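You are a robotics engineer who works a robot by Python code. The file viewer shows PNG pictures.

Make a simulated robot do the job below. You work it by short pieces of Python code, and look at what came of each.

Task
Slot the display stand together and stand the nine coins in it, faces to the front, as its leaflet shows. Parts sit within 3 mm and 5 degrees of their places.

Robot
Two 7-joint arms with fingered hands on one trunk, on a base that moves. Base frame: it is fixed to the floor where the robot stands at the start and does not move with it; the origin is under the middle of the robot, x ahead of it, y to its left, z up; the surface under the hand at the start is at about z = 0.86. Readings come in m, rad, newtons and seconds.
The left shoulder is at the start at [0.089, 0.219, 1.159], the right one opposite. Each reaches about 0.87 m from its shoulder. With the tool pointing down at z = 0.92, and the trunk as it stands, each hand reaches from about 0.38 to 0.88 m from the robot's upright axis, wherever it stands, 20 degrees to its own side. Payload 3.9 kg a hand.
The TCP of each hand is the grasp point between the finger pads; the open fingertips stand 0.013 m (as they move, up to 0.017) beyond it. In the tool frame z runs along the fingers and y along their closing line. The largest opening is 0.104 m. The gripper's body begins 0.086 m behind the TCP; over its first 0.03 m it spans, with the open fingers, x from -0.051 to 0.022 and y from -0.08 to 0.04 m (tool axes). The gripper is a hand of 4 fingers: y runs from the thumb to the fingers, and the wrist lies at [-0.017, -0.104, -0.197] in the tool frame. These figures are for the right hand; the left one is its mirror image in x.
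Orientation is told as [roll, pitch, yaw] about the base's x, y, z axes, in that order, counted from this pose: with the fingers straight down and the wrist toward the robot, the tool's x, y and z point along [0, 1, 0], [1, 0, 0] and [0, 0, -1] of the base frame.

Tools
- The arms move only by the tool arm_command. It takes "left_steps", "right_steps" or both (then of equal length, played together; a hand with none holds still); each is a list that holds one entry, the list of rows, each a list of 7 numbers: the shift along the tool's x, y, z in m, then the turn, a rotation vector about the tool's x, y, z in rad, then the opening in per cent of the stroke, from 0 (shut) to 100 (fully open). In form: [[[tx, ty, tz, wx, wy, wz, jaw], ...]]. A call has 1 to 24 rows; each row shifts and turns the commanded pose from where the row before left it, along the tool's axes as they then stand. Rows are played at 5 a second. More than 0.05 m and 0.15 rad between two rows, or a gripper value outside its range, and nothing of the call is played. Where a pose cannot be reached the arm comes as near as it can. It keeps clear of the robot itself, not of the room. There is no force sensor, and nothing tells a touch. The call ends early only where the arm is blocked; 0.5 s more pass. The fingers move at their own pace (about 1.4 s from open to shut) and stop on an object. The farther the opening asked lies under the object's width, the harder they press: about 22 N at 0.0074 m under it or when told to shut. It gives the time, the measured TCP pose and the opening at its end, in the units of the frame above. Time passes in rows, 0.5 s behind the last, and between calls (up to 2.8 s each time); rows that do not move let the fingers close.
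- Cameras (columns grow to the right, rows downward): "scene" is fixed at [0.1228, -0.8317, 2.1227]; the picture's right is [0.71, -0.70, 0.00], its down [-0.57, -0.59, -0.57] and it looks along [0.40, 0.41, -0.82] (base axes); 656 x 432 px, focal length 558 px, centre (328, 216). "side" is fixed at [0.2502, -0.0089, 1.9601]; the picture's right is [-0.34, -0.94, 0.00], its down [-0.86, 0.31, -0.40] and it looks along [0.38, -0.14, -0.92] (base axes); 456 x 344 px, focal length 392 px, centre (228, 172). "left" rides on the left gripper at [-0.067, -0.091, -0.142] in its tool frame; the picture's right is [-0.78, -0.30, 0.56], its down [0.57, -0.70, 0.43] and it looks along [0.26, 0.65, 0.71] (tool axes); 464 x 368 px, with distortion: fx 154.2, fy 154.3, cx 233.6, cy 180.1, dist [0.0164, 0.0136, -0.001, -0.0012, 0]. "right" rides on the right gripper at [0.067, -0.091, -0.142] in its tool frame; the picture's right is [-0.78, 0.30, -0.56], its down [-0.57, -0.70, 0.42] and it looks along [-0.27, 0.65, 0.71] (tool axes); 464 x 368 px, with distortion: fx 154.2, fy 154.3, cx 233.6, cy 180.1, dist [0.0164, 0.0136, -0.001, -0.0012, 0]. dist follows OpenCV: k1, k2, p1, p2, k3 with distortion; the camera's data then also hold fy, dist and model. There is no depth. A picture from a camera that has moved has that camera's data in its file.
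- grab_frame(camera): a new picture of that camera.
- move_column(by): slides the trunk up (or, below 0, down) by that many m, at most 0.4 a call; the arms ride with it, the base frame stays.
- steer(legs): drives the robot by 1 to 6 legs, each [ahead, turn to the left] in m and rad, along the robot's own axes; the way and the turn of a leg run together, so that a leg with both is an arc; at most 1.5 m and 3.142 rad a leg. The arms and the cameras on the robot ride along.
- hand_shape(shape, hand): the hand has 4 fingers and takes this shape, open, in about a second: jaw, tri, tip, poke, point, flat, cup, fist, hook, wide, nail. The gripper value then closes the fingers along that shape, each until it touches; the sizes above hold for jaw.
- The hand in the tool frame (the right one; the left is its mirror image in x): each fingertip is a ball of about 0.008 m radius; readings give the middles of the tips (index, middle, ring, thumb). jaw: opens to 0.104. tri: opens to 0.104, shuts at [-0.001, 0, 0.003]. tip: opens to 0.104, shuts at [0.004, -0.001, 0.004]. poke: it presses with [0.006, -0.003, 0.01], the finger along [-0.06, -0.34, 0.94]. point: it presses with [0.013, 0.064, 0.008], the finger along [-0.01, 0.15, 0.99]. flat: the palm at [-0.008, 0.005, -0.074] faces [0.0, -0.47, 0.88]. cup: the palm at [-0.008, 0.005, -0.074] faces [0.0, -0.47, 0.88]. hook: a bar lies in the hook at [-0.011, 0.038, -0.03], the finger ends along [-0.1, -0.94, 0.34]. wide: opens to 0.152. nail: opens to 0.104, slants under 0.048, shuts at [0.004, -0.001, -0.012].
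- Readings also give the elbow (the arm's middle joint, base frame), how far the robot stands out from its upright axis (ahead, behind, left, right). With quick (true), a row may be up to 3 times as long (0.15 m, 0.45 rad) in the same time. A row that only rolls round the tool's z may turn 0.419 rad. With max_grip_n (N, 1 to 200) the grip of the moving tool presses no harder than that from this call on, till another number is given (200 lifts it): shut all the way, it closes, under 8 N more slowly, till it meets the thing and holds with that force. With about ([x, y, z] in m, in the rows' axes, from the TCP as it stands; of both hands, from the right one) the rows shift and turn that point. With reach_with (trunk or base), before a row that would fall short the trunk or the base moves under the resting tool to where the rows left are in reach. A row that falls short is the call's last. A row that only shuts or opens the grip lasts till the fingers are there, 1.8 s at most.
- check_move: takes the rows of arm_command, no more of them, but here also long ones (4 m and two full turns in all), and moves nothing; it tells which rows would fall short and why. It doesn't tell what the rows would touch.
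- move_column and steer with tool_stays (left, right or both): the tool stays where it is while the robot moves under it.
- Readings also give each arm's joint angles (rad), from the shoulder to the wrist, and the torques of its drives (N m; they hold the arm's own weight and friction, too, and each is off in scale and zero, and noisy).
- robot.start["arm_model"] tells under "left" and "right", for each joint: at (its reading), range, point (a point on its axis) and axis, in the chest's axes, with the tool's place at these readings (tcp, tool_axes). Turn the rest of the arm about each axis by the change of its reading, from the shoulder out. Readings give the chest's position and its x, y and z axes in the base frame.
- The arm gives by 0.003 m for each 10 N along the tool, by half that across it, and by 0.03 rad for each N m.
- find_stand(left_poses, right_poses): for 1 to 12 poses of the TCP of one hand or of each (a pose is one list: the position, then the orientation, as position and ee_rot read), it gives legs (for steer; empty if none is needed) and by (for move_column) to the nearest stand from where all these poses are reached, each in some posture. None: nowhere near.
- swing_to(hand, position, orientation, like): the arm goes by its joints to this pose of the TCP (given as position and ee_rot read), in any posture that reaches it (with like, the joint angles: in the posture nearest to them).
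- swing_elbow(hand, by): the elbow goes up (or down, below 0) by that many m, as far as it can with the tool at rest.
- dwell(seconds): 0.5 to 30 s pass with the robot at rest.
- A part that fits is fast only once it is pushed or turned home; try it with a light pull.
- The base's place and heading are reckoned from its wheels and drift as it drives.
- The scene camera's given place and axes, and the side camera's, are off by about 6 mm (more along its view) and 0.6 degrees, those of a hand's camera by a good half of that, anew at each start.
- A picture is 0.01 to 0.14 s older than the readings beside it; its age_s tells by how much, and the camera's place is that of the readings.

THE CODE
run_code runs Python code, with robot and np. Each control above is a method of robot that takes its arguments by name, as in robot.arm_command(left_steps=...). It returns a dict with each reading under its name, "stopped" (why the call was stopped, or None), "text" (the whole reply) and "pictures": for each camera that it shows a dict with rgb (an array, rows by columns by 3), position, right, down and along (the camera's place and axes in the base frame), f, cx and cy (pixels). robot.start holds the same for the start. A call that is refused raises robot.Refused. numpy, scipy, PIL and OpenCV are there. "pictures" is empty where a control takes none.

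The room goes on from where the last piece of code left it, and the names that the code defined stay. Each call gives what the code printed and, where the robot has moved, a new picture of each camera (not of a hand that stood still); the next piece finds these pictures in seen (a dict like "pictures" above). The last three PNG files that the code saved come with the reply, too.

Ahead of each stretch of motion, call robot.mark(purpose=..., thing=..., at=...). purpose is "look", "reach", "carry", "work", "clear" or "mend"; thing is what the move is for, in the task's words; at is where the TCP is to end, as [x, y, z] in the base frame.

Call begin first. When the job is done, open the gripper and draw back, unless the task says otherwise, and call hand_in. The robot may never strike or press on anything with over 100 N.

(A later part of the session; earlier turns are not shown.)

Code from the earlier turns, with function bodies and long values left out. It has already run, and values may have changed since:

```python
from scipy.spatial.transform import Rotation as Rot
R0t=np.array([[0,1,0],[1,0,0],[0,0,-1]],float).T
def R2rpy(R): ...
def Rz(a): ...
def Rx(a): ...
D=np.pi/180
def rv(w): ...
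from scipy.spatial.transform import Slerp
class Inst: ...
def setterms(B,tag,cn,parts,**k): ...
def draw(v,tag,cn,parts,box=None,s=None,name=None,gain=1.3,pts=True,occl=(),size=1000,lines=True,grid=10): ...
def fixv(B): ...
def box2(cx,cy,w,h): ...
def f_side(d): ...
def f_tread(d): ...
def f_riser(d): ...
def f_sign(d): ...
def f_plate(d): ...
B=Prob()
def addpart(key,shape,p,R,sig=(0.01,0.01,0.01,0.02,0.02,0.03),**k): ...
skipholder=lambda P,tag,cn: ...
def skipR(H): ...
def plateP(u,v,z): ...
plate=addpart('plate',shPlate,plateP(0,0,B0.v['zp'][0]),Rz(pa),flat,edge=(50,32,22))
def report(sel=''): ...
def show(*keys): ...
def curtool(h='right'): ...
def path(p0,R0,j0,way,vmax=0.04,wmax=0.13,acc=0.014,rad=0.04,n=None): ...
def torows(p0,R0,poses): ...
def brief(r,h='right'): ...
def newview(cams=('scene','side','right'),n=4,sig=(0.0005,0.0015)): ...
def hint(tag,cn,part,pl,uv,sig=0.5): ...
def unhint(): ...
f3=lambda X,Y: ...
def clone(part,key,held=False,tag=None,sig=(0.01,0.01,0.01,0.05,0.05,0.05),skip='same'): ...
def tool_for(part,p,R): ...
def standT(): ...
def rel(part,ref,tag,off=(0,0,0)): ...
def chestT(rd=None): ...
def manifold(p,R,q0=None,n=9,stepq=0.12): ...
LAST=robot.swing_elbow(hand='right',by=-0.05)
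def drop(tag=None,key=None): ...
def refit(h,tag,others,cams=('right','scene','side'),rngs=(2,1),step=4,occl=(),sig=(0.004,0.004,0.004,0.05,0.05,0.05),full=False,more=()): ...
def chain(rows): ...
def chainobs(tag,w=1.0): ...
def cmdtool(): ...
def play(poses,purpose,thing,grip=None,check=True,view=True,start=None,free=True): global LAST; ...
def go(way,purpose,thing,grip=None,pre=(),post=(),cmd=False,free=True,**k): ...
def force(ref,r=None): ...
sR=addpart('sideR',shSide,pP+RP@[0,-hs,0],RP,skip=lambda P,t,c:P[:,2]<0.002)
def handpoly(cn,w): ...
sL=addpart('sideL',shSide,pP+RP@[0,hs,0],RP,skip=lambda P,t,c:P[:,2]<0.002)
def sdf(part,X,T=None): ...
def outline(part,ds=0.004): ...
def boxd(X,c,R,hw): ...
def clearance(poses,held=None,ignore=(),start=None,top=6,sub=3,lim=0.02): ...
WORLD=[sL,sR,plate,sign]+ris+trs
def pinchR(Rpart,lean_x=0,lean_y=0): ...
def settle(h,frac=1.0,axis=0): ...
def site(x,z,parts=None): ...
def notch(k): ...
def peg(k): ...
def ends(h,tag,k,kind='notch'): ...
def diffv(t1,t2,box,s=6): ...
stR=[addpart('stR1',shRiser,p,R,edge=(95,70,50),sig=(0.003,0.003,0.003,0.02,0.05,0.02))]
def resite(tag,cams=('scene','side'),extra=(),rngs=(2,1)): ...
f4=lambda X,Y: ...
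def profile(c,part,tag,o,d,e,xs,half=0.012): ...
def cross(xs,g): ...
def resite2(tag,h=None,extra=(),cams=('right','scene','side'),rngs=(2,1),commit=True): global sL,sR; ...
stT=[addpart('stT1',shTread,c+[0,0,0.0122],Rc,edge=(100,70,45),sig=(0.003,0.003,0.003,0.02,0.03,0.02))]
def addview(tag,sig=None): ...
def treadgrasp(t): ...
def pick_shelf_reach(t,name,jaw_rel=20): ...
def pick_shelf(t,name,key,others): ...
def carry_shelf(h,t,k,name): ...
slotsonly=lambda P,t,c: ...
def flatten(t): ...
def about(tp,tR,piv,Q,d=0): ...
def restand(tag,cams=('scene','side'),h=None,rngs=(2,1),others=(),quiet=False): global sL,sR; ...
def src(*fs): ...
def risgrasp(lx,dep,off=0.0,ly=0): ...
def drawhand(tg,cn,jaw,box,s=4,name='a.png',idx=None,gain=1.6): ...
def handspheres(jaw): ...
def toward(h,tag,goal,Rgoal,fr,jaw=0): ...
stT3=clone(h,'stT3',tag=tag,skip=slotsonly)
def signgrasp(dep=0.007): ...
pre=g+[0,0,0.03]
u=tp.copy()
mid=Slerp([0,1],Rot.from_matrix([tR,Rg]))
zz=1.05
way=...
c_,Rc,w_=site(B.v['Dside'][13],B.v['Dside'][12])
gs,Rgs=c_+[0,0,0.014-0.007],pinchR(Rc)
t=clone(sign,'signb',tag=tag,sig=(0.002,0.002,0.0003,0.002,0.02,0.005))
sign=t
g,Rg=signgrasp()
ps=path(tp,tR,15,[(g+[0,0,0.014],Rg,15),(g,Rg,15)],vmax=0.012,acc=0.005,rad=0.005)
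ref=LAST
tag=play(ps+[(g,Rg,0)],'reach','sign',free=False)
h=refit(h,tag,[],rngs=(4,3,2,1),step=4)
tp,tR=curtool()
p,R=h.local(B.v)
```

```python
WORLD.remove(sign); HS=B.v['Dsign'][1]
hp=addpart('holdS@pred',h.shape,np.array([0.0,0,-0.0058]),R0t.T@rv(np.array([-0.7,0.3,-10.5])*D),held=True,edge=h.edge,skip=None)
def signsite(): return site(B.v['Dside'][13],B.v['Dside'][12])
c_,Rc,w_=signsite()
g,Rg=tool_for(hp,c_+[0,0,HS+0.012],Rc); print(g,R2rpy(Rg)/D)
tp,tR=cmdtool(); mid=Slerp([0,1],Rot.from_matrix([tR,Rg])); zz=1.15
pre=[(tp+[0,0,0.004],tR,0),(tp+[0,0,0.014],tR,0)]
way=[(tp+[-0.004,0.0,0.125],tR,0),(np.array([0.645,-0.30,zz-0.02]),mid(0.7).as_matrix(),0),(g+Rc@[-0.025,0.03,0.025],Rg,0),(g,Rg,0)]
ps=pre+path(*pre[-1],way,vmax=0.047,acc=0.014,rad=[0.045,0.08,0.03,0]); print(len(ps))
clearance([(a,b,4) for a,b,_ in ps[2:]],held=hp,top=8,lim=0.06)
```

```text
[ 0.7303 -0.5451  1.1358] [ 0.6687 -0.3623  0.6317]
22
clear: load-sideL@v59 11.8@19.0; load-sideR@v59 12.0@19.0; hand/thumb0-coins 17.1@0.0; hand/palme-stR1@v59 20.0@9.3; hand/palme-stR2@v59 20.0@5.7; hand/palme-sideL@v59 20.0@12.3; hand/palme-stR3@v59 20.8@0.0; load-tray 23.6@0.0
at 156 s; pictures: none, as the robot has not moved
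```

```python
tag=play(ps+[ps[-1]],'carry','sign',start=(tp,tR))
h=refit(hp,tag,[sL,sR]+stT+stR,rngs=(5,3,2,1),sig=(0.004,0.004,0.004,0.05,0.1,0.05))
restand(tag,('right','scene','side'),h,quiet=True)
ends(h,tag,2,'sign'); p,R=h.local(B.v); print((p*1000).round(1),(Rot.from_matrix(R0t@R).as_rotvec()/D).round(1))
draw(B.v,tag,'right',[sL,sR,h]+stT[1:],s=3.5,name='a.png',pts=False,box=(70,100,330,330))
draw(B.v,tag,'right',[sL,sR,h],s=3.5,name='b.png',pts=False,box=(70,100,330,330),lines=False)
```

```text
t 161.2 stopped None pos [0.7286, -0.5468, 1.1377] rpy [ 0.7 -0.7  0.9] w 0.0 
 q [0.318, 1.522, 0.274, 1.363, 1.422, -1.47, -0.012] elbow [0.328, -0.4715, 1.1586] chest z 1.1487 
 tau [8.87, 11.92, 9.79, 2.91, -1.04, 0.67, 0.06] 
 tips [[0.008, 0.0093, 0.0044], [-0.0113, 0.007, 0.0025], [-0.03, 0.0039, 0.0001], [-0.0007, -0.0065, 0.003]]
["right joints allow a turn about the tool's z of: [1.745, -0.873]"]
v61 23 rows; off goal mm [-1.49 -0.16  0.08] deg [ 0.1  -0.27  0.2 ]
('v61', 'right') holdS@v61:71/0.9 sideL@v59:37/1.1 sideR@v59:34/0.8 stT1@v59:49/1.8 stT2@v59:49/0.9 stT3@v59:34/1.3
('v61', 'scene') holdS@v61:16/1.0 sideR@v59:24/0.9 stT1@v59:13/0.5 stT2@v59:13/0.7 stT3@v59:12/0.5 stR1@v59:13/0.9 stR2@v59:13/0.7 stR3@v59:13/0.2
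('v61', 'side') holdS@v61:21/0.8 sideL@v59:23/0.7 sideR@v59:14/0.8 stT1@v59:17/0.7 stT2@v59:17/0.7 stT3@v59:18/0.6 stR1@v59:19/0.9 stR2@v59:20/0.3 stR3@v59:20/0.2
hold change [0.3  1.08 0.12] [ 3.16  0.35 -0.32]
holdS@v61 [ 0.3  1.1 -5.7] rot [-0.24  3.17  0.35] sd [0.12 0.12 0.14] [0.07 0.1  0.05]
d_v61right [ 0.02  0.91 -1.77 -2.61 -1.84  1.6 ] sd [0.09 0.08 0.1  0.42 0.46 0.19]
   sideL at [  0.44 119.75   0.65] [-0.03 -0.03  0.04]
   sideR at [  -0.22 -120.07    0.39] [-0.07  0.03 -0.07]
L [-3.04  0.76 13.03] R [-1.22 -0.25 14.4 ] rot [-0.22  2.73  0.47]
[ 0.5  1.2 -5.6] [ -0.7   3.5 -10.2]
at 161 s; pictures: scene, right, side, a.png, b.png
```

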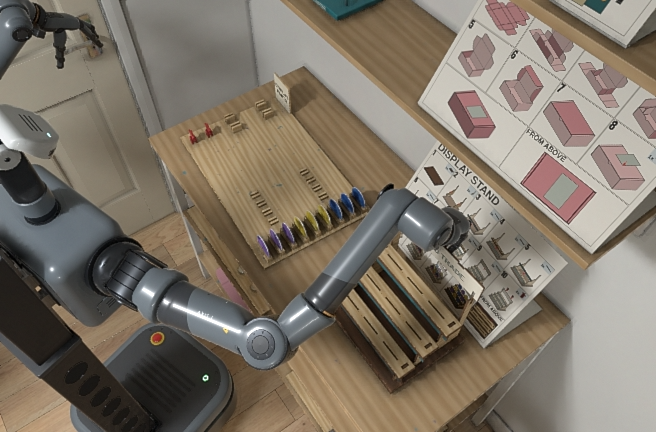

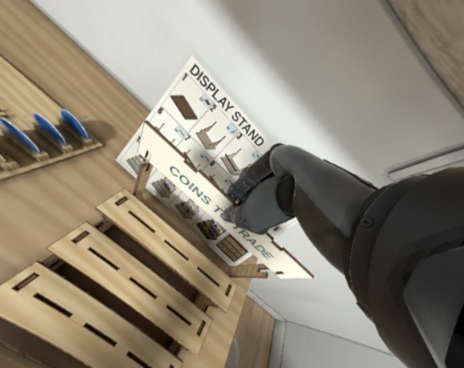

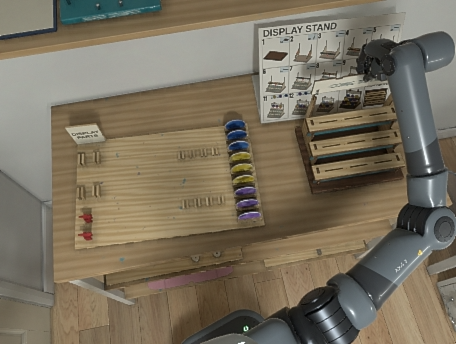

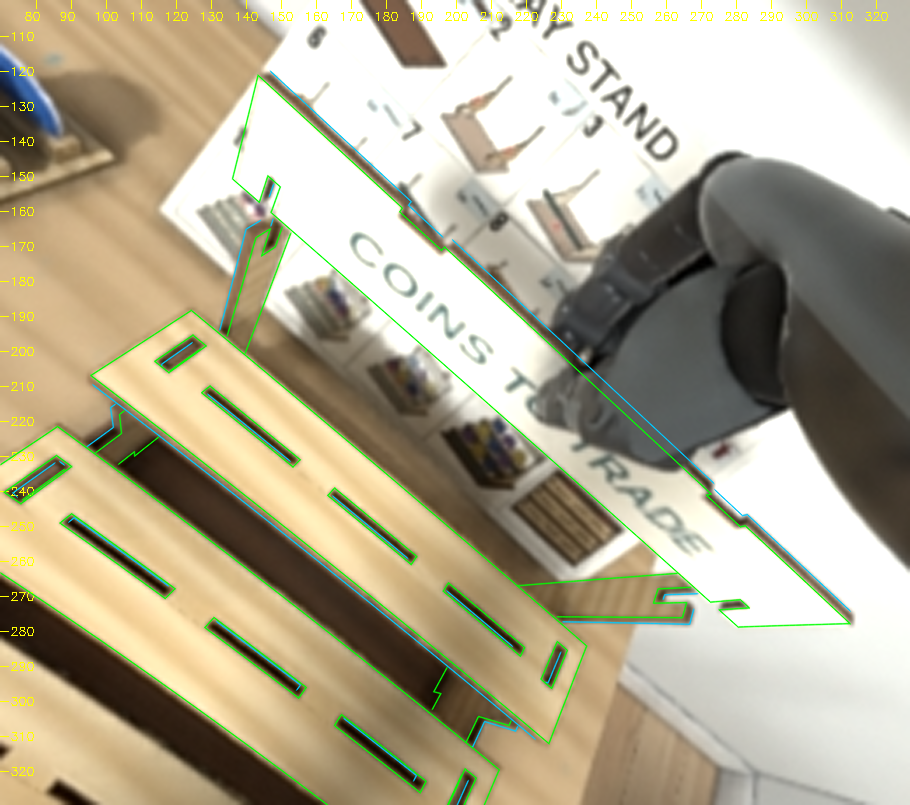

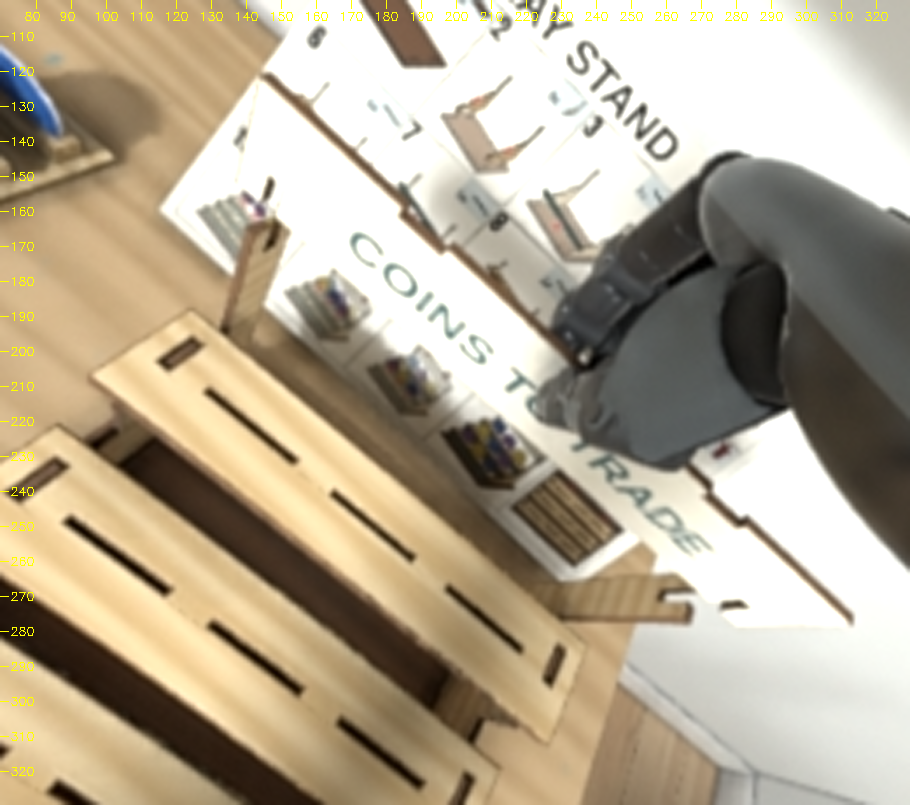

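```python
print((B.v['Dsign']*1000).round(2))
for rng in (3,2,1):
    for cn in ('right','scene','side'): setterms(B,tag,cn,[h,sL,sR]+stT,rng=rng,step=3,occl=[plate])
    B.solve(free=[h.key,'Dsign','d_'+tag+'right','holdS@v60','signb','sign','d_v60right','d_v59right'])
print((B.v['Dsign']*1000).round(2)); show(h.key,'Dsign','sign','signb')
ends(h,tag,2,'sign')
draw(B.v,tag,'right',[sL,sR,h],s=12,name='a.png',box=(125,115,185,185),gain=1.0)
draw(B.v,tag,'right',[sL,sR,h],s=12,name='b.png',box=(245,230,320,290),gain=1.0)
draw(B.v,tag,'right',[sL,sR,h],s=12,name='c.png',box=(245,230,320,290),gain=1.0,lines=False,pts=False)
```

```text
[134.93  51.79 120.42   5.29  16.2    4.46  70.7   17.51   2.22]
[134.54  53.16 120.48   5.83  17.25   4.48  70.11  18.34   4.26]
holdS@v61 [ 0.4  0.9 -6. ] rot [-0.37  2.28  0.26] sd [0.08 0.09 0.13] [0.05 0.15 0.04]
Dsign [134.54  53.16 120.48   5.83  17.25   4.48  70.11  18.34   4.26] sd [0.06 0.22 0.09 0.11 0.21 0.01 0.08 0.15 0.07]
sign [ 704.3 -128.5  922.2] rot [ 0.24 -0.01  0.14] sd [0.07 0.01 0.04] [0.03 0.06 0.01]
signb [ 704.2 -128.7  921.8] rot [-0.08 -0.33  0.12] sd [0.37 0.28 0.26] [0.1  0.3  0.11]
L [-2.44  0.57 12.03] R [-0.82 -0.56 13.51] rot [-0.24  1.82  0.43]
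at 161 s; pictures: a.png, b.png, c.png
```

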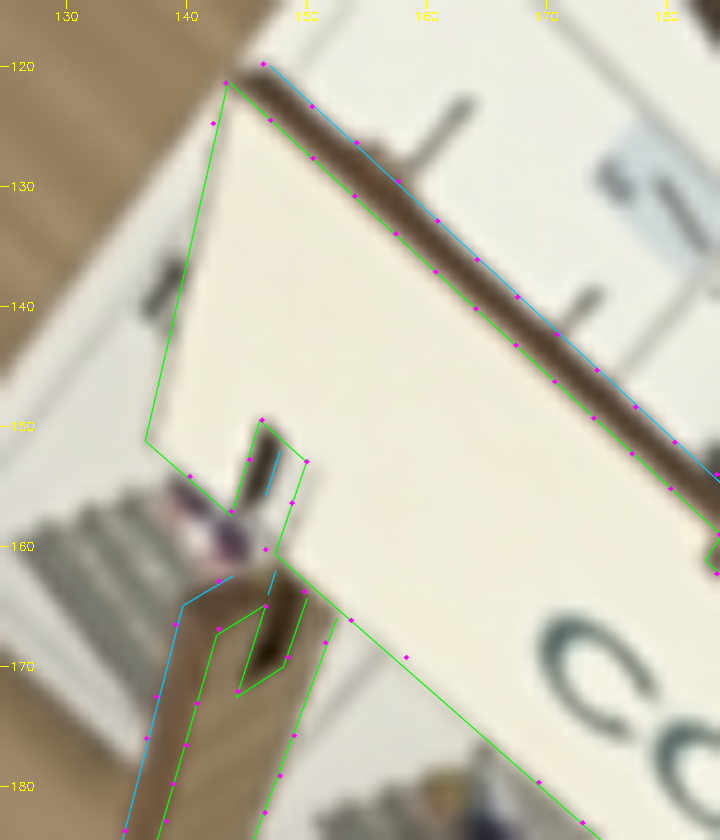

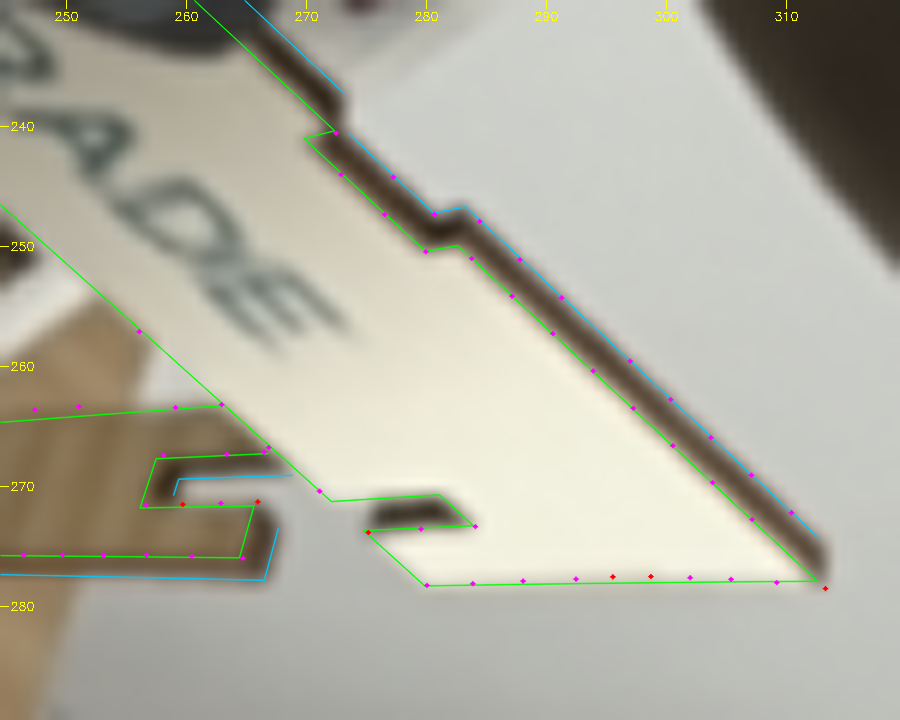

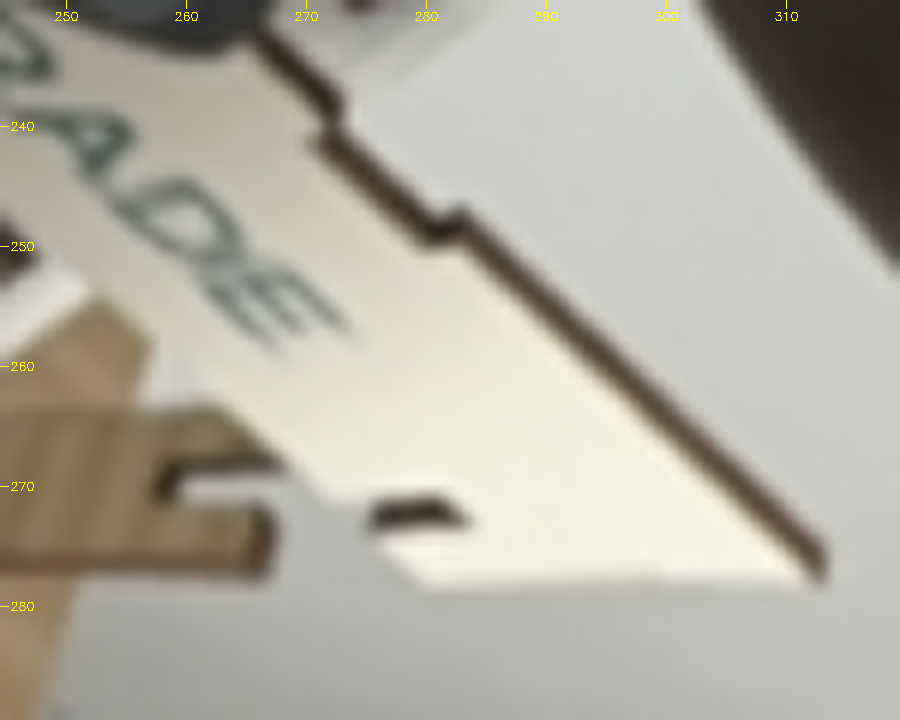

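```python
B.term(lambda v: np.array([(v['Dsign'][1]-0.0541)/0.0001,(v['Dsign'][3]-0.0067)/0.0001]),['Dsign'],'prior')
for rng in (2,1):
    for cn in ('right','scene','side'): setterms(B,tag,cn,[h,sL,sR]+stT,rng=rng,step=3,occl=[plate])
    B.solve(free=[h.key,'Dsign','d_'+tag+'right'])
print((B.v['Dsign']*1000).round(2)); ends(h,tag,2,'sign'); HS=B.v['Dsign'][1]
c_,Rc,w_=signsite()
ps=toward(h,tag,c_+[0,0,HS+0.003],Rc,[(0.6,0.35),(1,0.8),(1,1)])
ref=LAST
tag=play(ps,'carry','sign',free=False)
h=refit(h,tag,[sL,sR]+stT+stR,rngs=(3,2,1),step=3)
restand(tag,('right','scene','side'),h,quiet=True)
ends(h,tag,2,'sign'); print(force(ref))
draw(B.v,tag,'right',[sL,sR,h],s=12,name='a.png',box=(125,115,185,185),gain=1.0,pts=False)
draw(B.v,tag,'right',[sL,sR,h],s=12,name='b.png',box=(245,230,320,290),gain=1.0,pts=False)
```

```text
[134.54  53.85 120.57   6.05  17.79   4.48  70.06  18.25   4.33]
L [-2.06  0.62 11.27] R [-0.69 -0.67 13.08] rot [-0.32  1.43  0.37]
t 162.4 stopped None pos [0.7301, -0.5472, 1.1259] rpy [ 0.6 -1.9  0.5] w 0.0 
 q [0.25, 1.494, 0.335, 1.4, 1.398, -1.443, -0.002] elbow [0.3251, -0.474, 1.1435] chest z 1.1487 
 tau [9.49, 12.36, 9.45, 2.32, -0.86, 0.63, -0.03] 
 tips [[0.008, 0.0093, 0.0044], [-0.0113, 0.007, 0.0025], [-0.0301, 0.0034, -0.0007], [-0.0007, -0.0065, 0.003]]
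["right joints allow a turn about the tool's z of: [1.745, -0.873]"]
v62 3 rows; off goal mm [-0.33 -0.03 -1.08] deg [-0.03  0.47  0.19]
('v62', 'right') holdS@v62:112/0.8 sideL@v61:65/0.9 sideR@v61:43/1.0 stT1@v61:56/1.8 stT2@v61:70/0.8 stT3@v61:57/1.1
('v62', 'scene') holdS@v62:20/0.9 sideR@v61:34/0.9 stT1@v61:17/0.6 stT2@v61:16/0.6 stT3@v61:16/0.5 stR1@v61:16/0.9 stR2@v61:16/0.6 stR3@v61:16/0.5
('v62', 'side') holdS@v62:24/1.1 sideL@v61:23/0.6 sideR@v61:15/1.2 stT1@v61:22/0.8 stT2@v61:23/0.6 stT3@v61:22/0.6 stR1@v61:20/0.6 stR2@v61:24/0.3 stR3@v61:27/0.2
hold change [0.03 0.04 0.01] [ 0.06 -0.06 -0.81]
holdS@v62 [ 0.5  0.8 -6.1] rot [-0.1   0.04  0.81] sd [0.07 0.07 0.09] [0.04 0.08 0.03]
d_v62right [-0.16  0.05 -0.51 -3.   -1.4   3.26] sd [0.07 0.06 0.08 0.36 0.38 0.17]
   sideL at [  0.41 119.68   0.68] [ 0.05 -0.04  0.13]
   sideR at [  -0.45 -120.06    0.54] [-0.11  0.   -0.07]
L [-2.18  0.38  1.33] R [ 1.55 -1.24  2.87] rot [-0.28  0.26  0.92]
[-0.2161  0.3979 -0.0714]
at 162 s; pictures: scene, right, side, a.png, b.png
```

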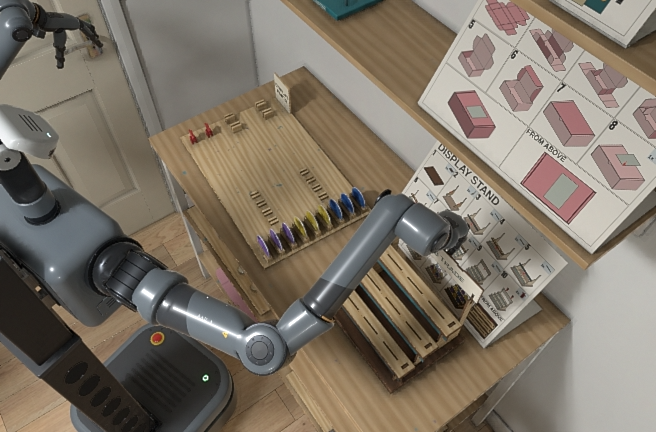

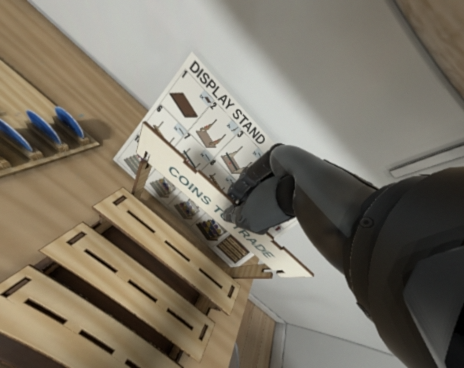

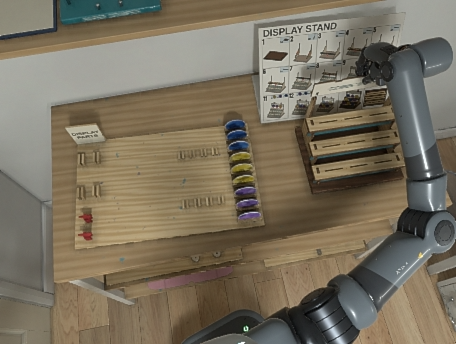

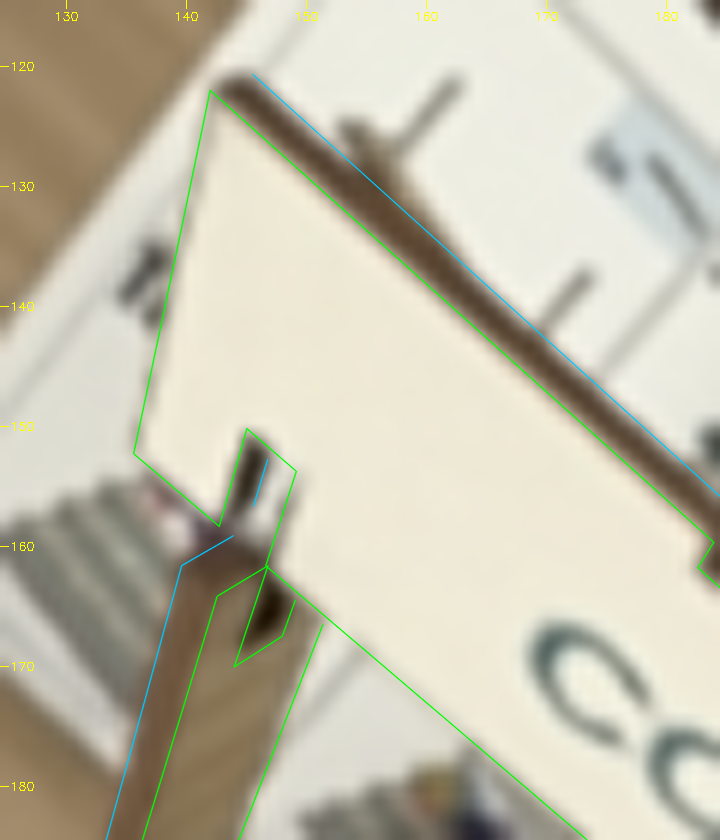

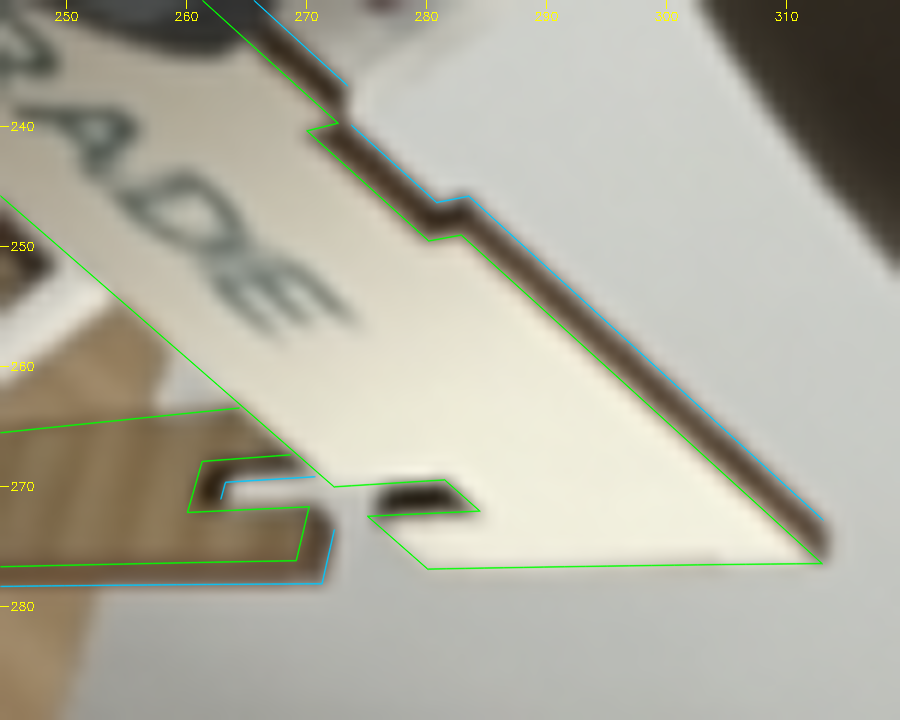

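```python
c_,Rc,w_=signsite()
ps=toward(h,tag,c_+[0,0,HS-0.005],Rc,[(1,0.0),(1,0.3),(1,0.65),(1,1)])
ref=LAST
tag=play(ps,'carry','sign',free=False)
h=refit(h,tag,[sL,sR]+stT+stR,rngs=(3,2,1),step=3)
restand(tag,('right','scene','side'),h,quiet=True)
ends(h,tag,2,'sign'); print(force(ref))
draw(B.v,tag,'right',[sL,sR,h],s=12,name='a.png',box=(125,115,185,185),gain=1.0,pts=False)
draw(B.v,tag,'right',[sL,sR,h],s=12,name='b.png',box=(245,230,320,290),gain=1.0,pts=False)
```

```text
t 163.4 stopped None pos [0.7291, -0.5461, 1.1205] rpy [ 0.9 -2.1 -0.6] w 0.0 
 q [0.215, 1.508, 0.346, 1.41, 1.412, -1.419, 0.023] elbow [0.3184, -0.4787, 1.1437] chest z 1.1442 
 tau [8.48, 11.84, 10.06, 2.46, -1.09, 0.66, 0.06] 
 tips [[0.0071, 0.0086, 0.0041], [-0.0113, 0.007, 0.0025], [-0.0302, 0.0044, -0.0002], [0.0002, -0.0068, 0.0017]]
["right joints allow a turn about the tool's z of: [1.745, -0.873]"]
v63 4 rows; off goal mm [-0.1  -1.   -0.52] deg [ 0.15  0.18 -0.17]
('v63', 'right') holdS@v63:115/0.8 sideL@v62:71/0.9 sideR@v62:45/1.3 stT1@v62:56/1.7 stT2@v62:68/0.9 stT3@v62:60/1.0
('v63', 'scene') holdS@v63:22/0.7 sideR@v62:33/1.1 stT1@v62:17/0.6 stT2@v62:16/0.4 stT3@v62:16/0.4 stR1@v62:16/0.8 stR2@v62:16/0.6 stR3@v62:16/0.3
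('v63', 'side') holdS@v63:25/0.5 sideL@v62:23/0.8 sideR@v62:14/0.9 stT1@v62:22/0.8 stT2@v62:23/0.6 stT3@v62:22/0.6 stR1@v62:20/0.6 stR2@v62:24/0.3 stR3@v62:28/0.2
hold change [ 0.08 -0.09 -0.08] [-0.07  0.41 -0.26]
holdS@v63 [ 0.6  0.8 -6.2] rot [ 0.41 -0.    0.28] sd [0.07 0.06 0.08] [0.04 0.07 0.03]
d_v63right [ 0.44  0.38 -1.73 -2.55  0.86 -1.11] sd [0.07 0.06 0.08 0.37 0.37 0.17]
   sideL at [  0.61 119.65   0.66] [ 0.1  -0.04  0.15]
   sideR at [  -0.56 -120.11    0.64] [-0.19  0.03 -0.07]
L [-0.36  1.   -3.01] R [ 0.53 -1.01 -4.99] rot [0.54 0.14 0.27]
[ 0.1925 -0.7738 -0.0239]
at 163 s; pictures: scene, right, side, a.png, b.png
```

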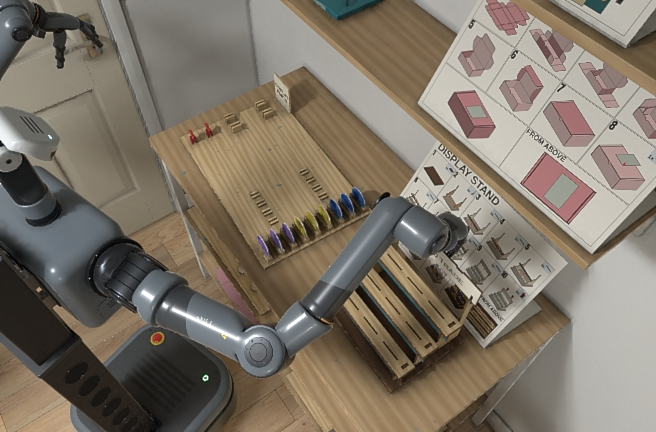

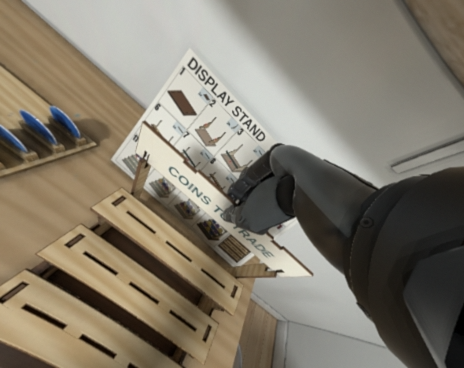

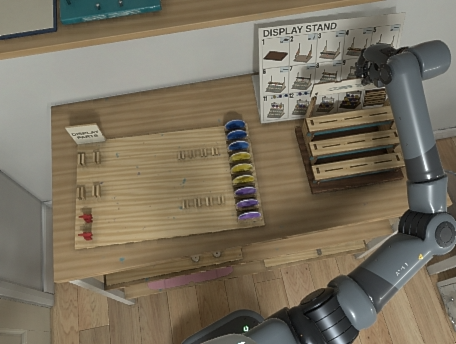

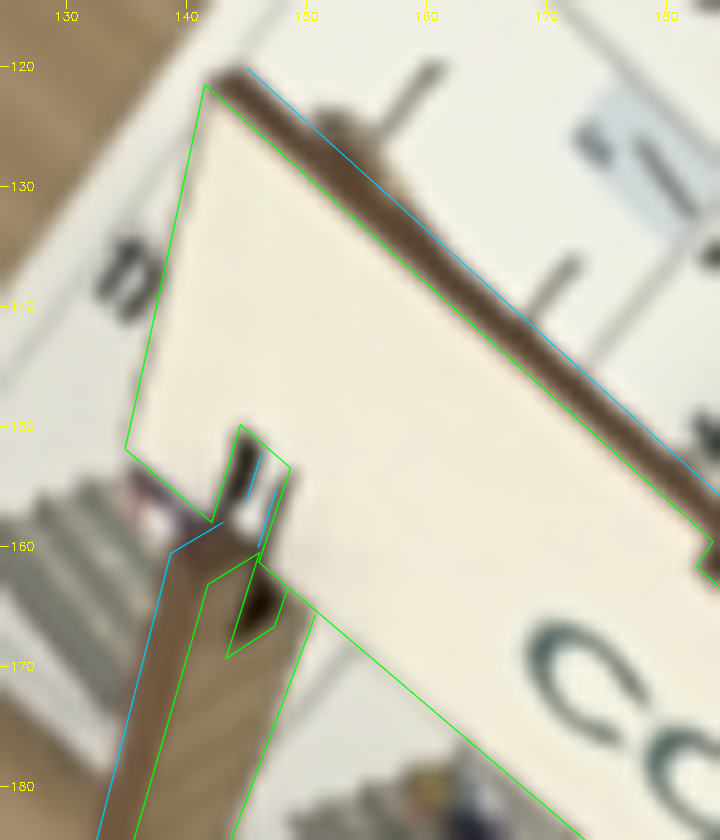

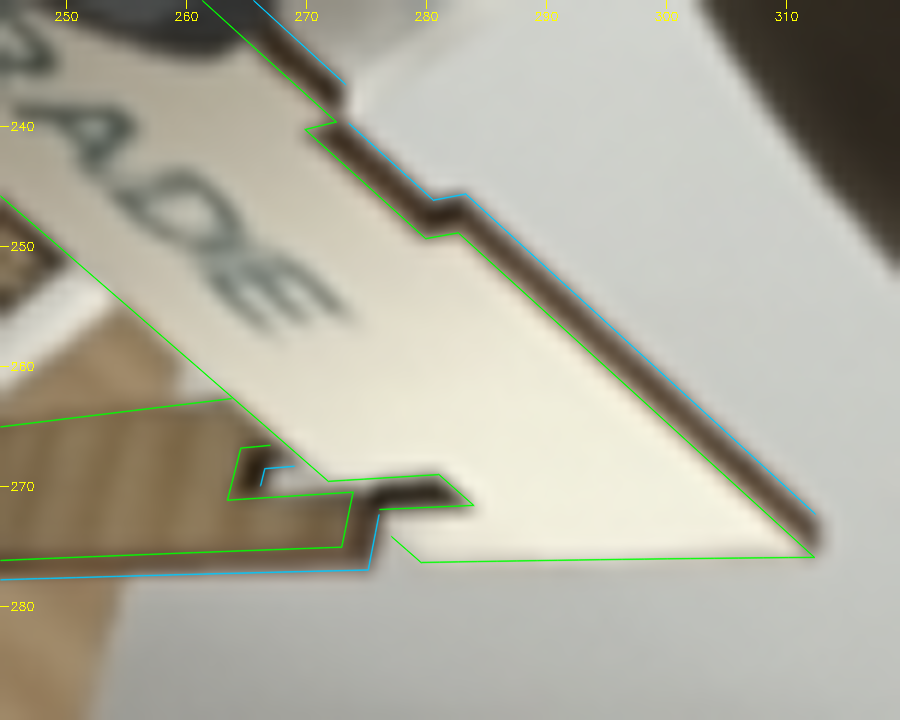

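```python
c_,Rc,w_=signsite()
ps=toward(h,tag,c_+[0,0,HS-0.015],Rc,[(0.8,0.35),(1,0.7),(1,1)])
ref=LAST
tag=play(ps,'carry','sign',free=False)
h=refit(h,tag,[sL,sR]+stT+stR,rngs=(3,2,1),step=3)
restand(tag,('right','scene','side'),h,quiet=True)
ends(h,tag,2,'sign'); print(force(ref))
draw(B.v,tag,'right',[sL,sR,h],s=12,name='a.png',box=(125,115,185,185),gain=1.0,pts=False)
draw(B.v,tag,'right',[sL,sR,h],s=12,name='b.png',box=(245,230,320,290),gain=1.0,pts=False)
```

```text
t 164.3 stopped None pos [0.7302, -0.5455, 1.1096] rpy [ 0.5 -2.6 -0.5] w 0.0001 
 q [0.171, 1.482, 0.375, 1.442, 1.388, -1.401, 0.028] elbow [0.3177, -0.4781, 1.1343] chest z 1.1442 
 tau [8.62, 11.89, 10.04, 2.41, -0.99, 0.57, 0.01] 
 tips [[0.0071, 0.0086, 0.0041], [-0.0113, 0.007, 0.0025], [-0.0299, 0.0041, 0.0], [0.0002, -0.0068, 0.0017]]
["right joints allow a turn about the tool's z of: [1.745, -0.873]"]
v64 3 rows; off goal mm [ 0.15  0.08 -1.48] deg [ 0.2  -0.09  0.34]
('v64', 'right') holdS@v64:109/0.7 sideL@v63:62/1.0 sideR@v63:46/1.3 stT1@v63:54/1.9 stT2@v63:74/0.9 stT3@v63:62/0.8
('v64', 'scene') holdS@v64:24/0.5 sideR@v63:32/1.3 stT1@v63:17/0.5 stT2@v63:16/0.5 stT3@v63:15/0.7 stR1@v63:16/0.6 stR2@v63:16/0.8 stR3@v63:16/0.4
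('v64', 'side') holdS@v64:23/0.6 sideL@v63:23/0.8 sideR@v63:8/1.1 stT1@v63:22/0.8 stT2@v63:20/0.5 stT3@v63:21/0.6 stR1@v63:18/0.3 stR2@v63:23/0.2 stR3@v63:25/0.2
hold change [ 0.03 -0.23 -0.33] [ 0.28  0.36 -0.11]
holdS@v64 [ 0.5  0.6 -6.5] rot [0.31 0.33 0.12] sd [0.06 0.07 0.09] [0.05 0.07 0.04]
d_v64right [ 0.05  0.36 -1.56 -3.35 -0.03  2.65] sd [0.07 0.06 0.08 0.37 0.39 0.16]
   sideL at [  0.6  119.46   0.79] [-0.03  0.01  0.15]
   sideR at [  -0.42 -119.98    0.55] [-0.08  0.05 -0.06]
L [ -0.76   1.43 -14.03] R [  0.53  -0.08 -15.7 ] rot [0.5  0.11 0.33]
[-0.5095  0.3592  0.0133]
at 164 s; pictures: scene, right, side, a.png, b.png
```

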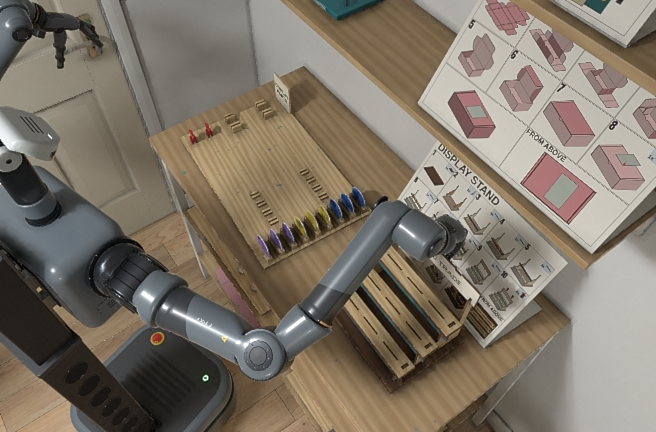

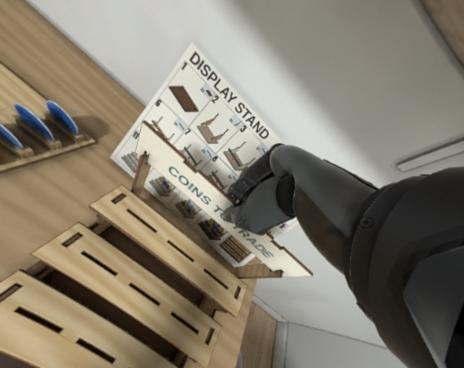

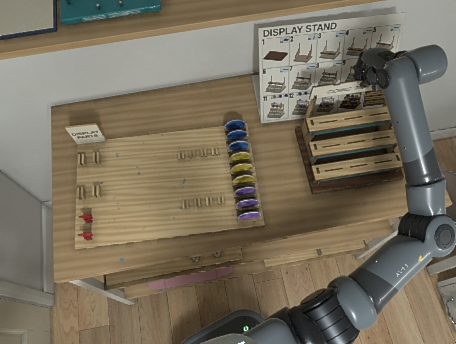

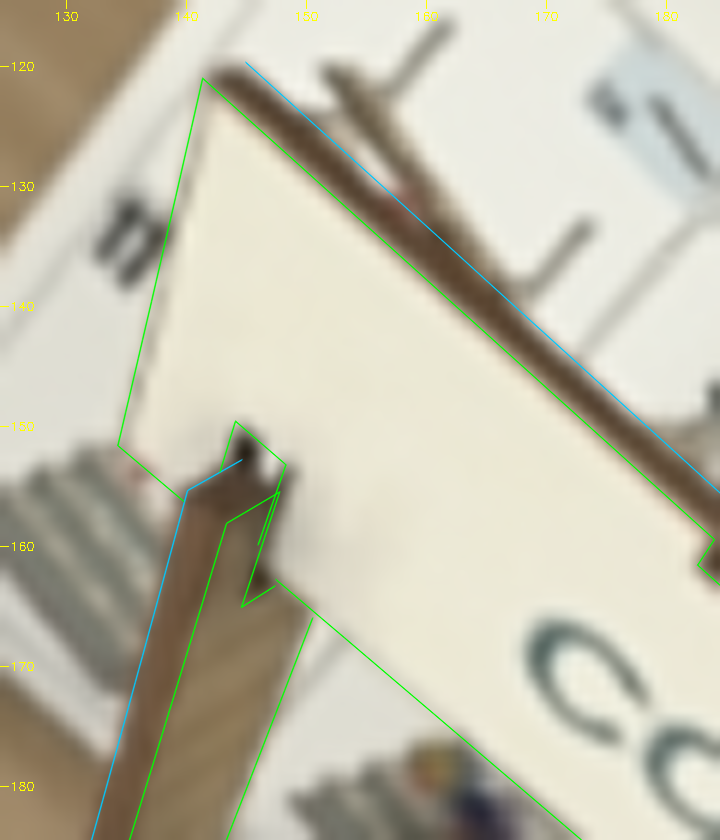

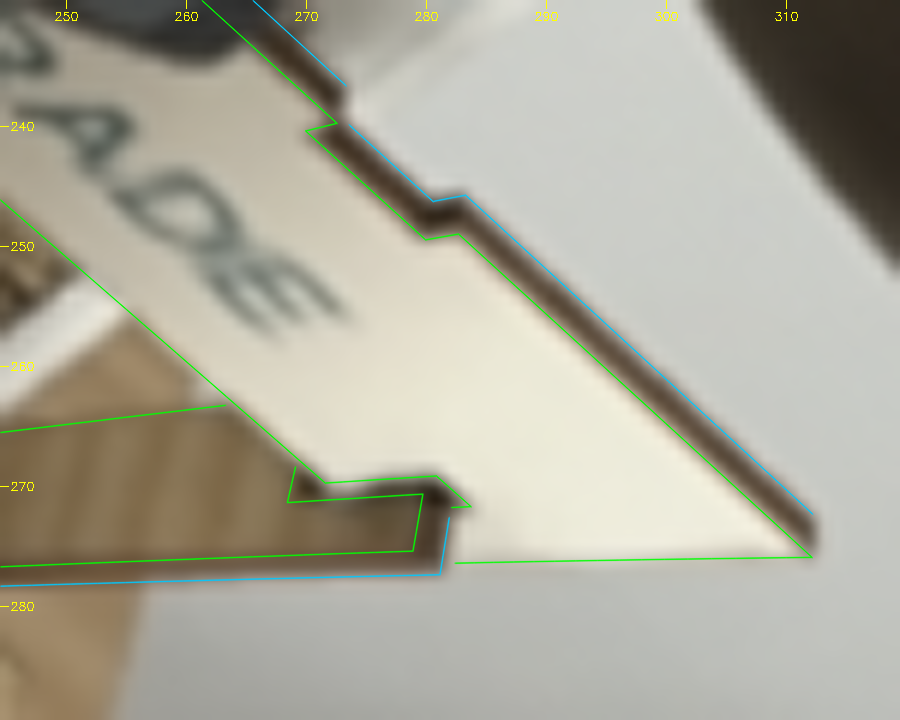

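```python
c_,Rc,w_=signsite()
ps=toward(h,tag,c_+Rc@[0,0.0002,HS-0.029],Rc,[(1,0.1),(1,0.35),(1,0.65),(1,1)])
ref=LAST
tag=play(ps,'carry','sign',free=False)
h=refit(h,tag,[sL,sR]+stT+stR,rngs=(4,2,1),step=3)
restand(tag,('right','scene','side'),h,quiet=True)
ends(h,tag,2,'sign'); print(force(ref))
draw(B.v,tag,'right',[sL,sR,h],s=12,name='a.png',box=(125,115,185,185),gain=1.0,pts=False)
draw(B.v,tag,'right',[sL,sR,h],s=12,name='b.png',box=(245,230,320,290),gain=1.0,pts=False)
```

```text
t 165.6 stopped None pos [0.7298, -0.5448, 1.0945] rpy [-0.1 -2.6 -0.9] w 0.0003 
 q [0.126, 1.454, 0.398, 1.478, 1.353, -1.382, 0.042] elbow [0.31, -0.4788, 1.1268] chest z 1.1442 
 tau [7.67, 11.57, 10.06, 2.23, -1.08, 0.33, 0.11] 
 tips [[0.0071, 0.0086, 0.0041], [-0.0113, 0.007, 0.0025], [-0.0297, 0.0043, 0.0001], [0.0002, -0.0068, 0.0017]]
["right joints allow a turn about the tool's z of: [2.618, -1.047]"]
v65 4 rows; off goal mm [-0.67 -0.05 -1.41] deg [-0.19 -0.02  0.01]
('v65', 'right') holdS@v65:106/0.5 sideL@v64:71/1.3 sideR@v64:43/0.9 stT1@v64:51/1.9 stT2@v64:77/1.0 stT3@v64:64/1.0
('v65', 'scene') holdS@v65:24/0.8 sideR@v64:33/1.1 stT1@v64:16/0.7 stT2@v64:16/0.6 stT3@v64:15/0.5 stR1@v64:16/0.9 stR2@v64:16/0.8 stR3@v64:15/0.4
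('v65', 'side') holdS@v65:29/0.4 sideL@v64:24/0.6 sideR@v64:4/1.3 stT1@v64:20/0.7 stT2@v64:20/0.5 stT3@v64:20/0.6 stR1@v64:18/0.3 stR2@v64:23/0.3 stR3@v64:25/0.1
hold change [0.12 0.05 0.25] [-0.75 -0.57 -0.36]
holdS@v65 [ 0.5  0.6 -6.3] rot [-0.46 -0.83  0.33] sd [0.07 0.08 0.11] [0.05 0.06 0.04]
d_v65right [ 0.12  0.21 -1.55 -1.87  0.26  2.39] sd [0.05 0.05 0.07 0.36 0.36 0.15]
   sideL at [  0.5  119.46   0.86] [-0.01  0.01  0.07]
   sideR at [  -0.34 -119.9     0.62] [ 0.    0.07 -0.02]
L [  0.67   0.39 -31.84] R [  0.7   -1.16 -27.68] rot [-0.87 -0.92  0.05]
[-0.9273 -0.282  -0.5088]
at 166 s; pictures: scene, right, side, a.png, b.png
```

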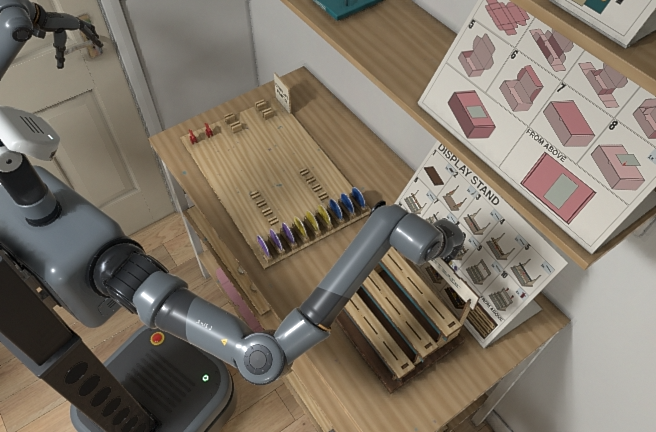

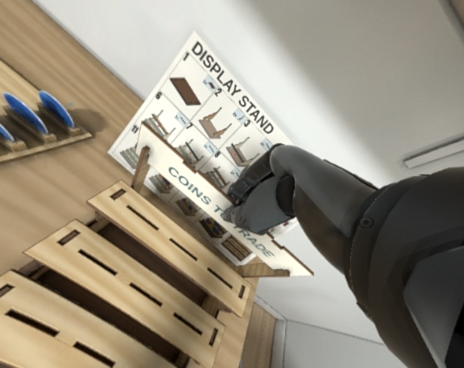

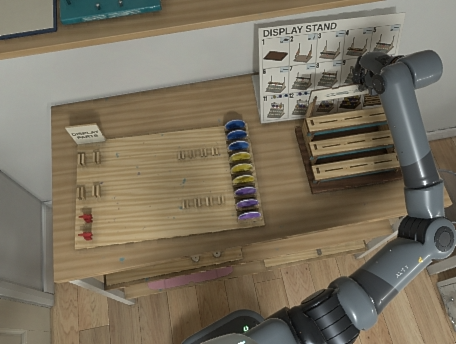

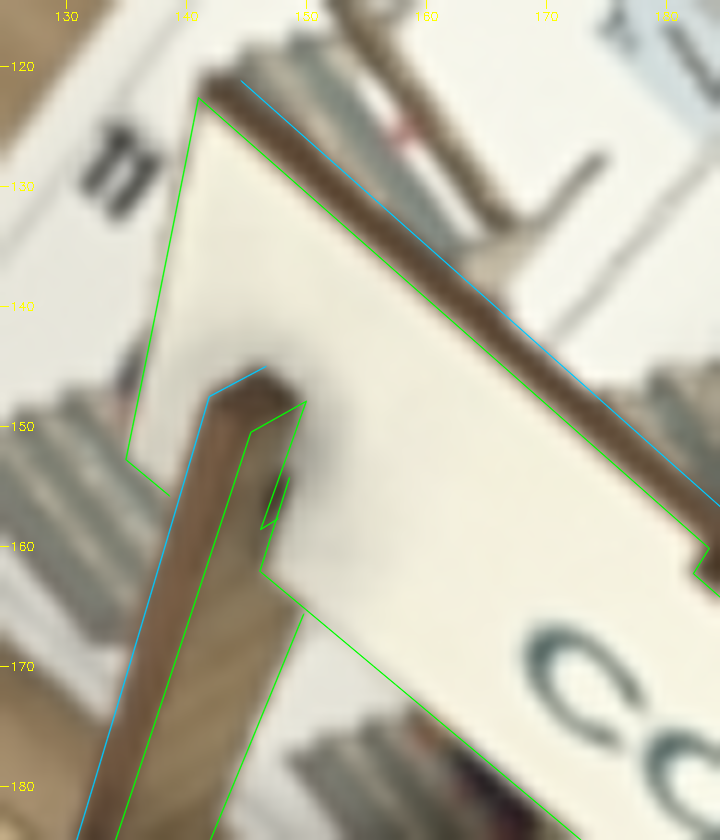

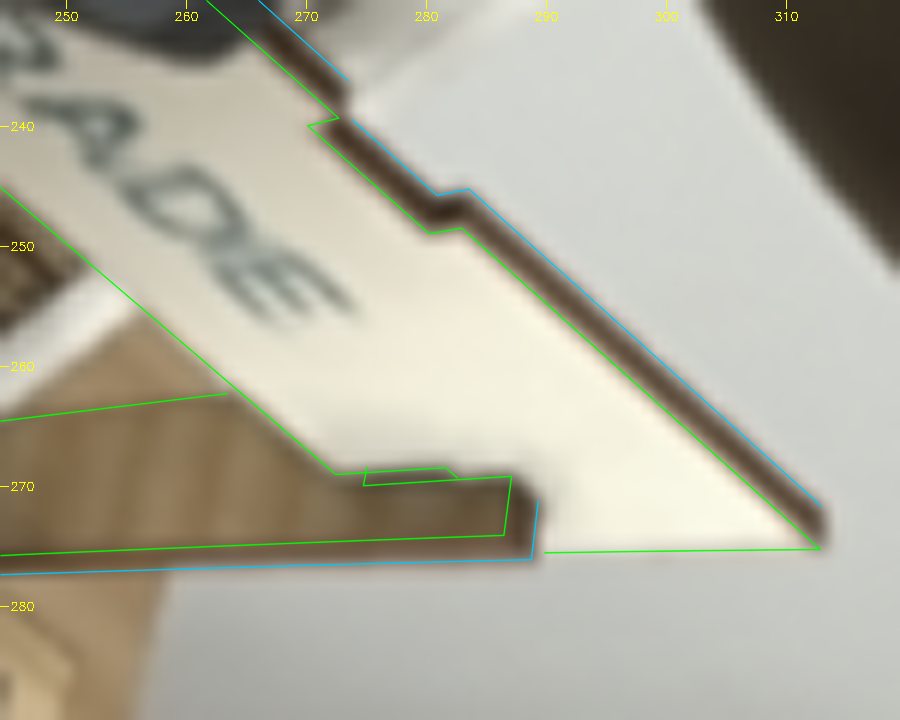

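```python
c_,Rc,w_=signsite()
ps=toward(h,tag,c_+Rc@[0,0.0,HS-0.0415],Rc@Rx(-0.2*D),[(0.7,0.35),(1,0.7),(1,1),(1,0.93)])
ref=LAST
tag=play(ps,'carry','sign',free=False)
h=refit(h,tag,[sL,sR]+stT+stR,rngs=(4,2,1),step=3)
restand(tag,('right','scene','side'),h,quiet=True)
ends(h,tag,2,'sign'); print(force(ref),rel(h,plate,tag))
draw(B.v,tag,'right',[sL,sR,h],s=12,name='a.png',box=(125,115,185,185),gain=1.0,pts=False)
draw(B.v,tag,'right',[sL,sR,h],s=12,name='b.png',box=(245,230,320,290),gain=1.0,pts=False)
```

```text
t 166.4 stopped None pos [0.7291, -0.547, 1.0855] rpy [ 0.5 -1.7 -1. ] w 0.0001 
 q [0.133, 1.445, 0.38, 1.461, 1.361, -1.381, 0.035] elbow [0.3128, -0.4743, 1.1256] chest z 1.1443 
 tau [7.46, 10.91, 8.87, 1.63, -0.95, 0.17, -0.03] 
 tips [[0.0071, 0.0086, 0.0041], [-0.0113, 0.007, 0.0025], [-0.0297, 0.0043, 0.0001], [0.0002, -0.0077, 0.0033]]
["right joints allow a turn about the tool's z of: [2.443, -1.047]"]
v66 4 rows; off goal mm [-0.54  0.29  0.6 ] deg [-0.01  0.32  0.15]
('v66', 'right') holdS@v66:110/0.6 sideL@v65:75/1.2 sideR@v65:47/1.0 stT1@v65:54/1.8 stT2@v65:77/1.1 stT3@v65:67/0.8 stR3@v65:14/0.9
('v66', 'scene') holdS@v66:23/1.0 sideR@v65:33/1.1 stT1@v65:16/0.9 stT2@v65:15/1.2 stT3@v65:15/1.1 stR1@v65:15/1.4 stR2@v65:15/1.0 stR3@v65:15/0.6
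('v66', 'side') holdS@v66:25/0.9 sideL@v65:25/0.7 sideR@v65:3/1.0 stT1@v65:20/0.7 stT2@v65:20/0.3 stT3@v65:22/0.5 stR1@v65:18/0.4 stR2@v65:23/0.7 stR3@v65:25/0.5
hold change [ 0.14 -0.2  -0.07] [-0.4  -0.02  0.14]
holdS@v66 [ 0.5  0.8 -6. ] rot [ 0.05 -0.39 -0.15] sd [0.08 0.07 0.1 ] [0.05 0.06 0.04]
d_v66right [-0.55  0.78 -0.53 -5.12  2.1   1.78] sd [0.05 0.05 0.06 0.35 0.35 0.15]
   sideL at [  0.32 119.48   0.8 ] [-0.13  0.02  0.01]
   sideR at [  -0.45 -119.79    0.68] [-0.03  0.1  -0.05]
L [  0.69   0.31 -40.33] R [  0.24  -1.16 -39.32] rot [-0.15 -0.28 -0.06]
[ 0.4404 -0.1192 -2.2244] (array([ 87.9498,  -0.2112, 214.2679]), array([-0.1844, -0.2887, -0.2387]))
at 166 s; pictures: scene, right, side, a.png, b.png
```

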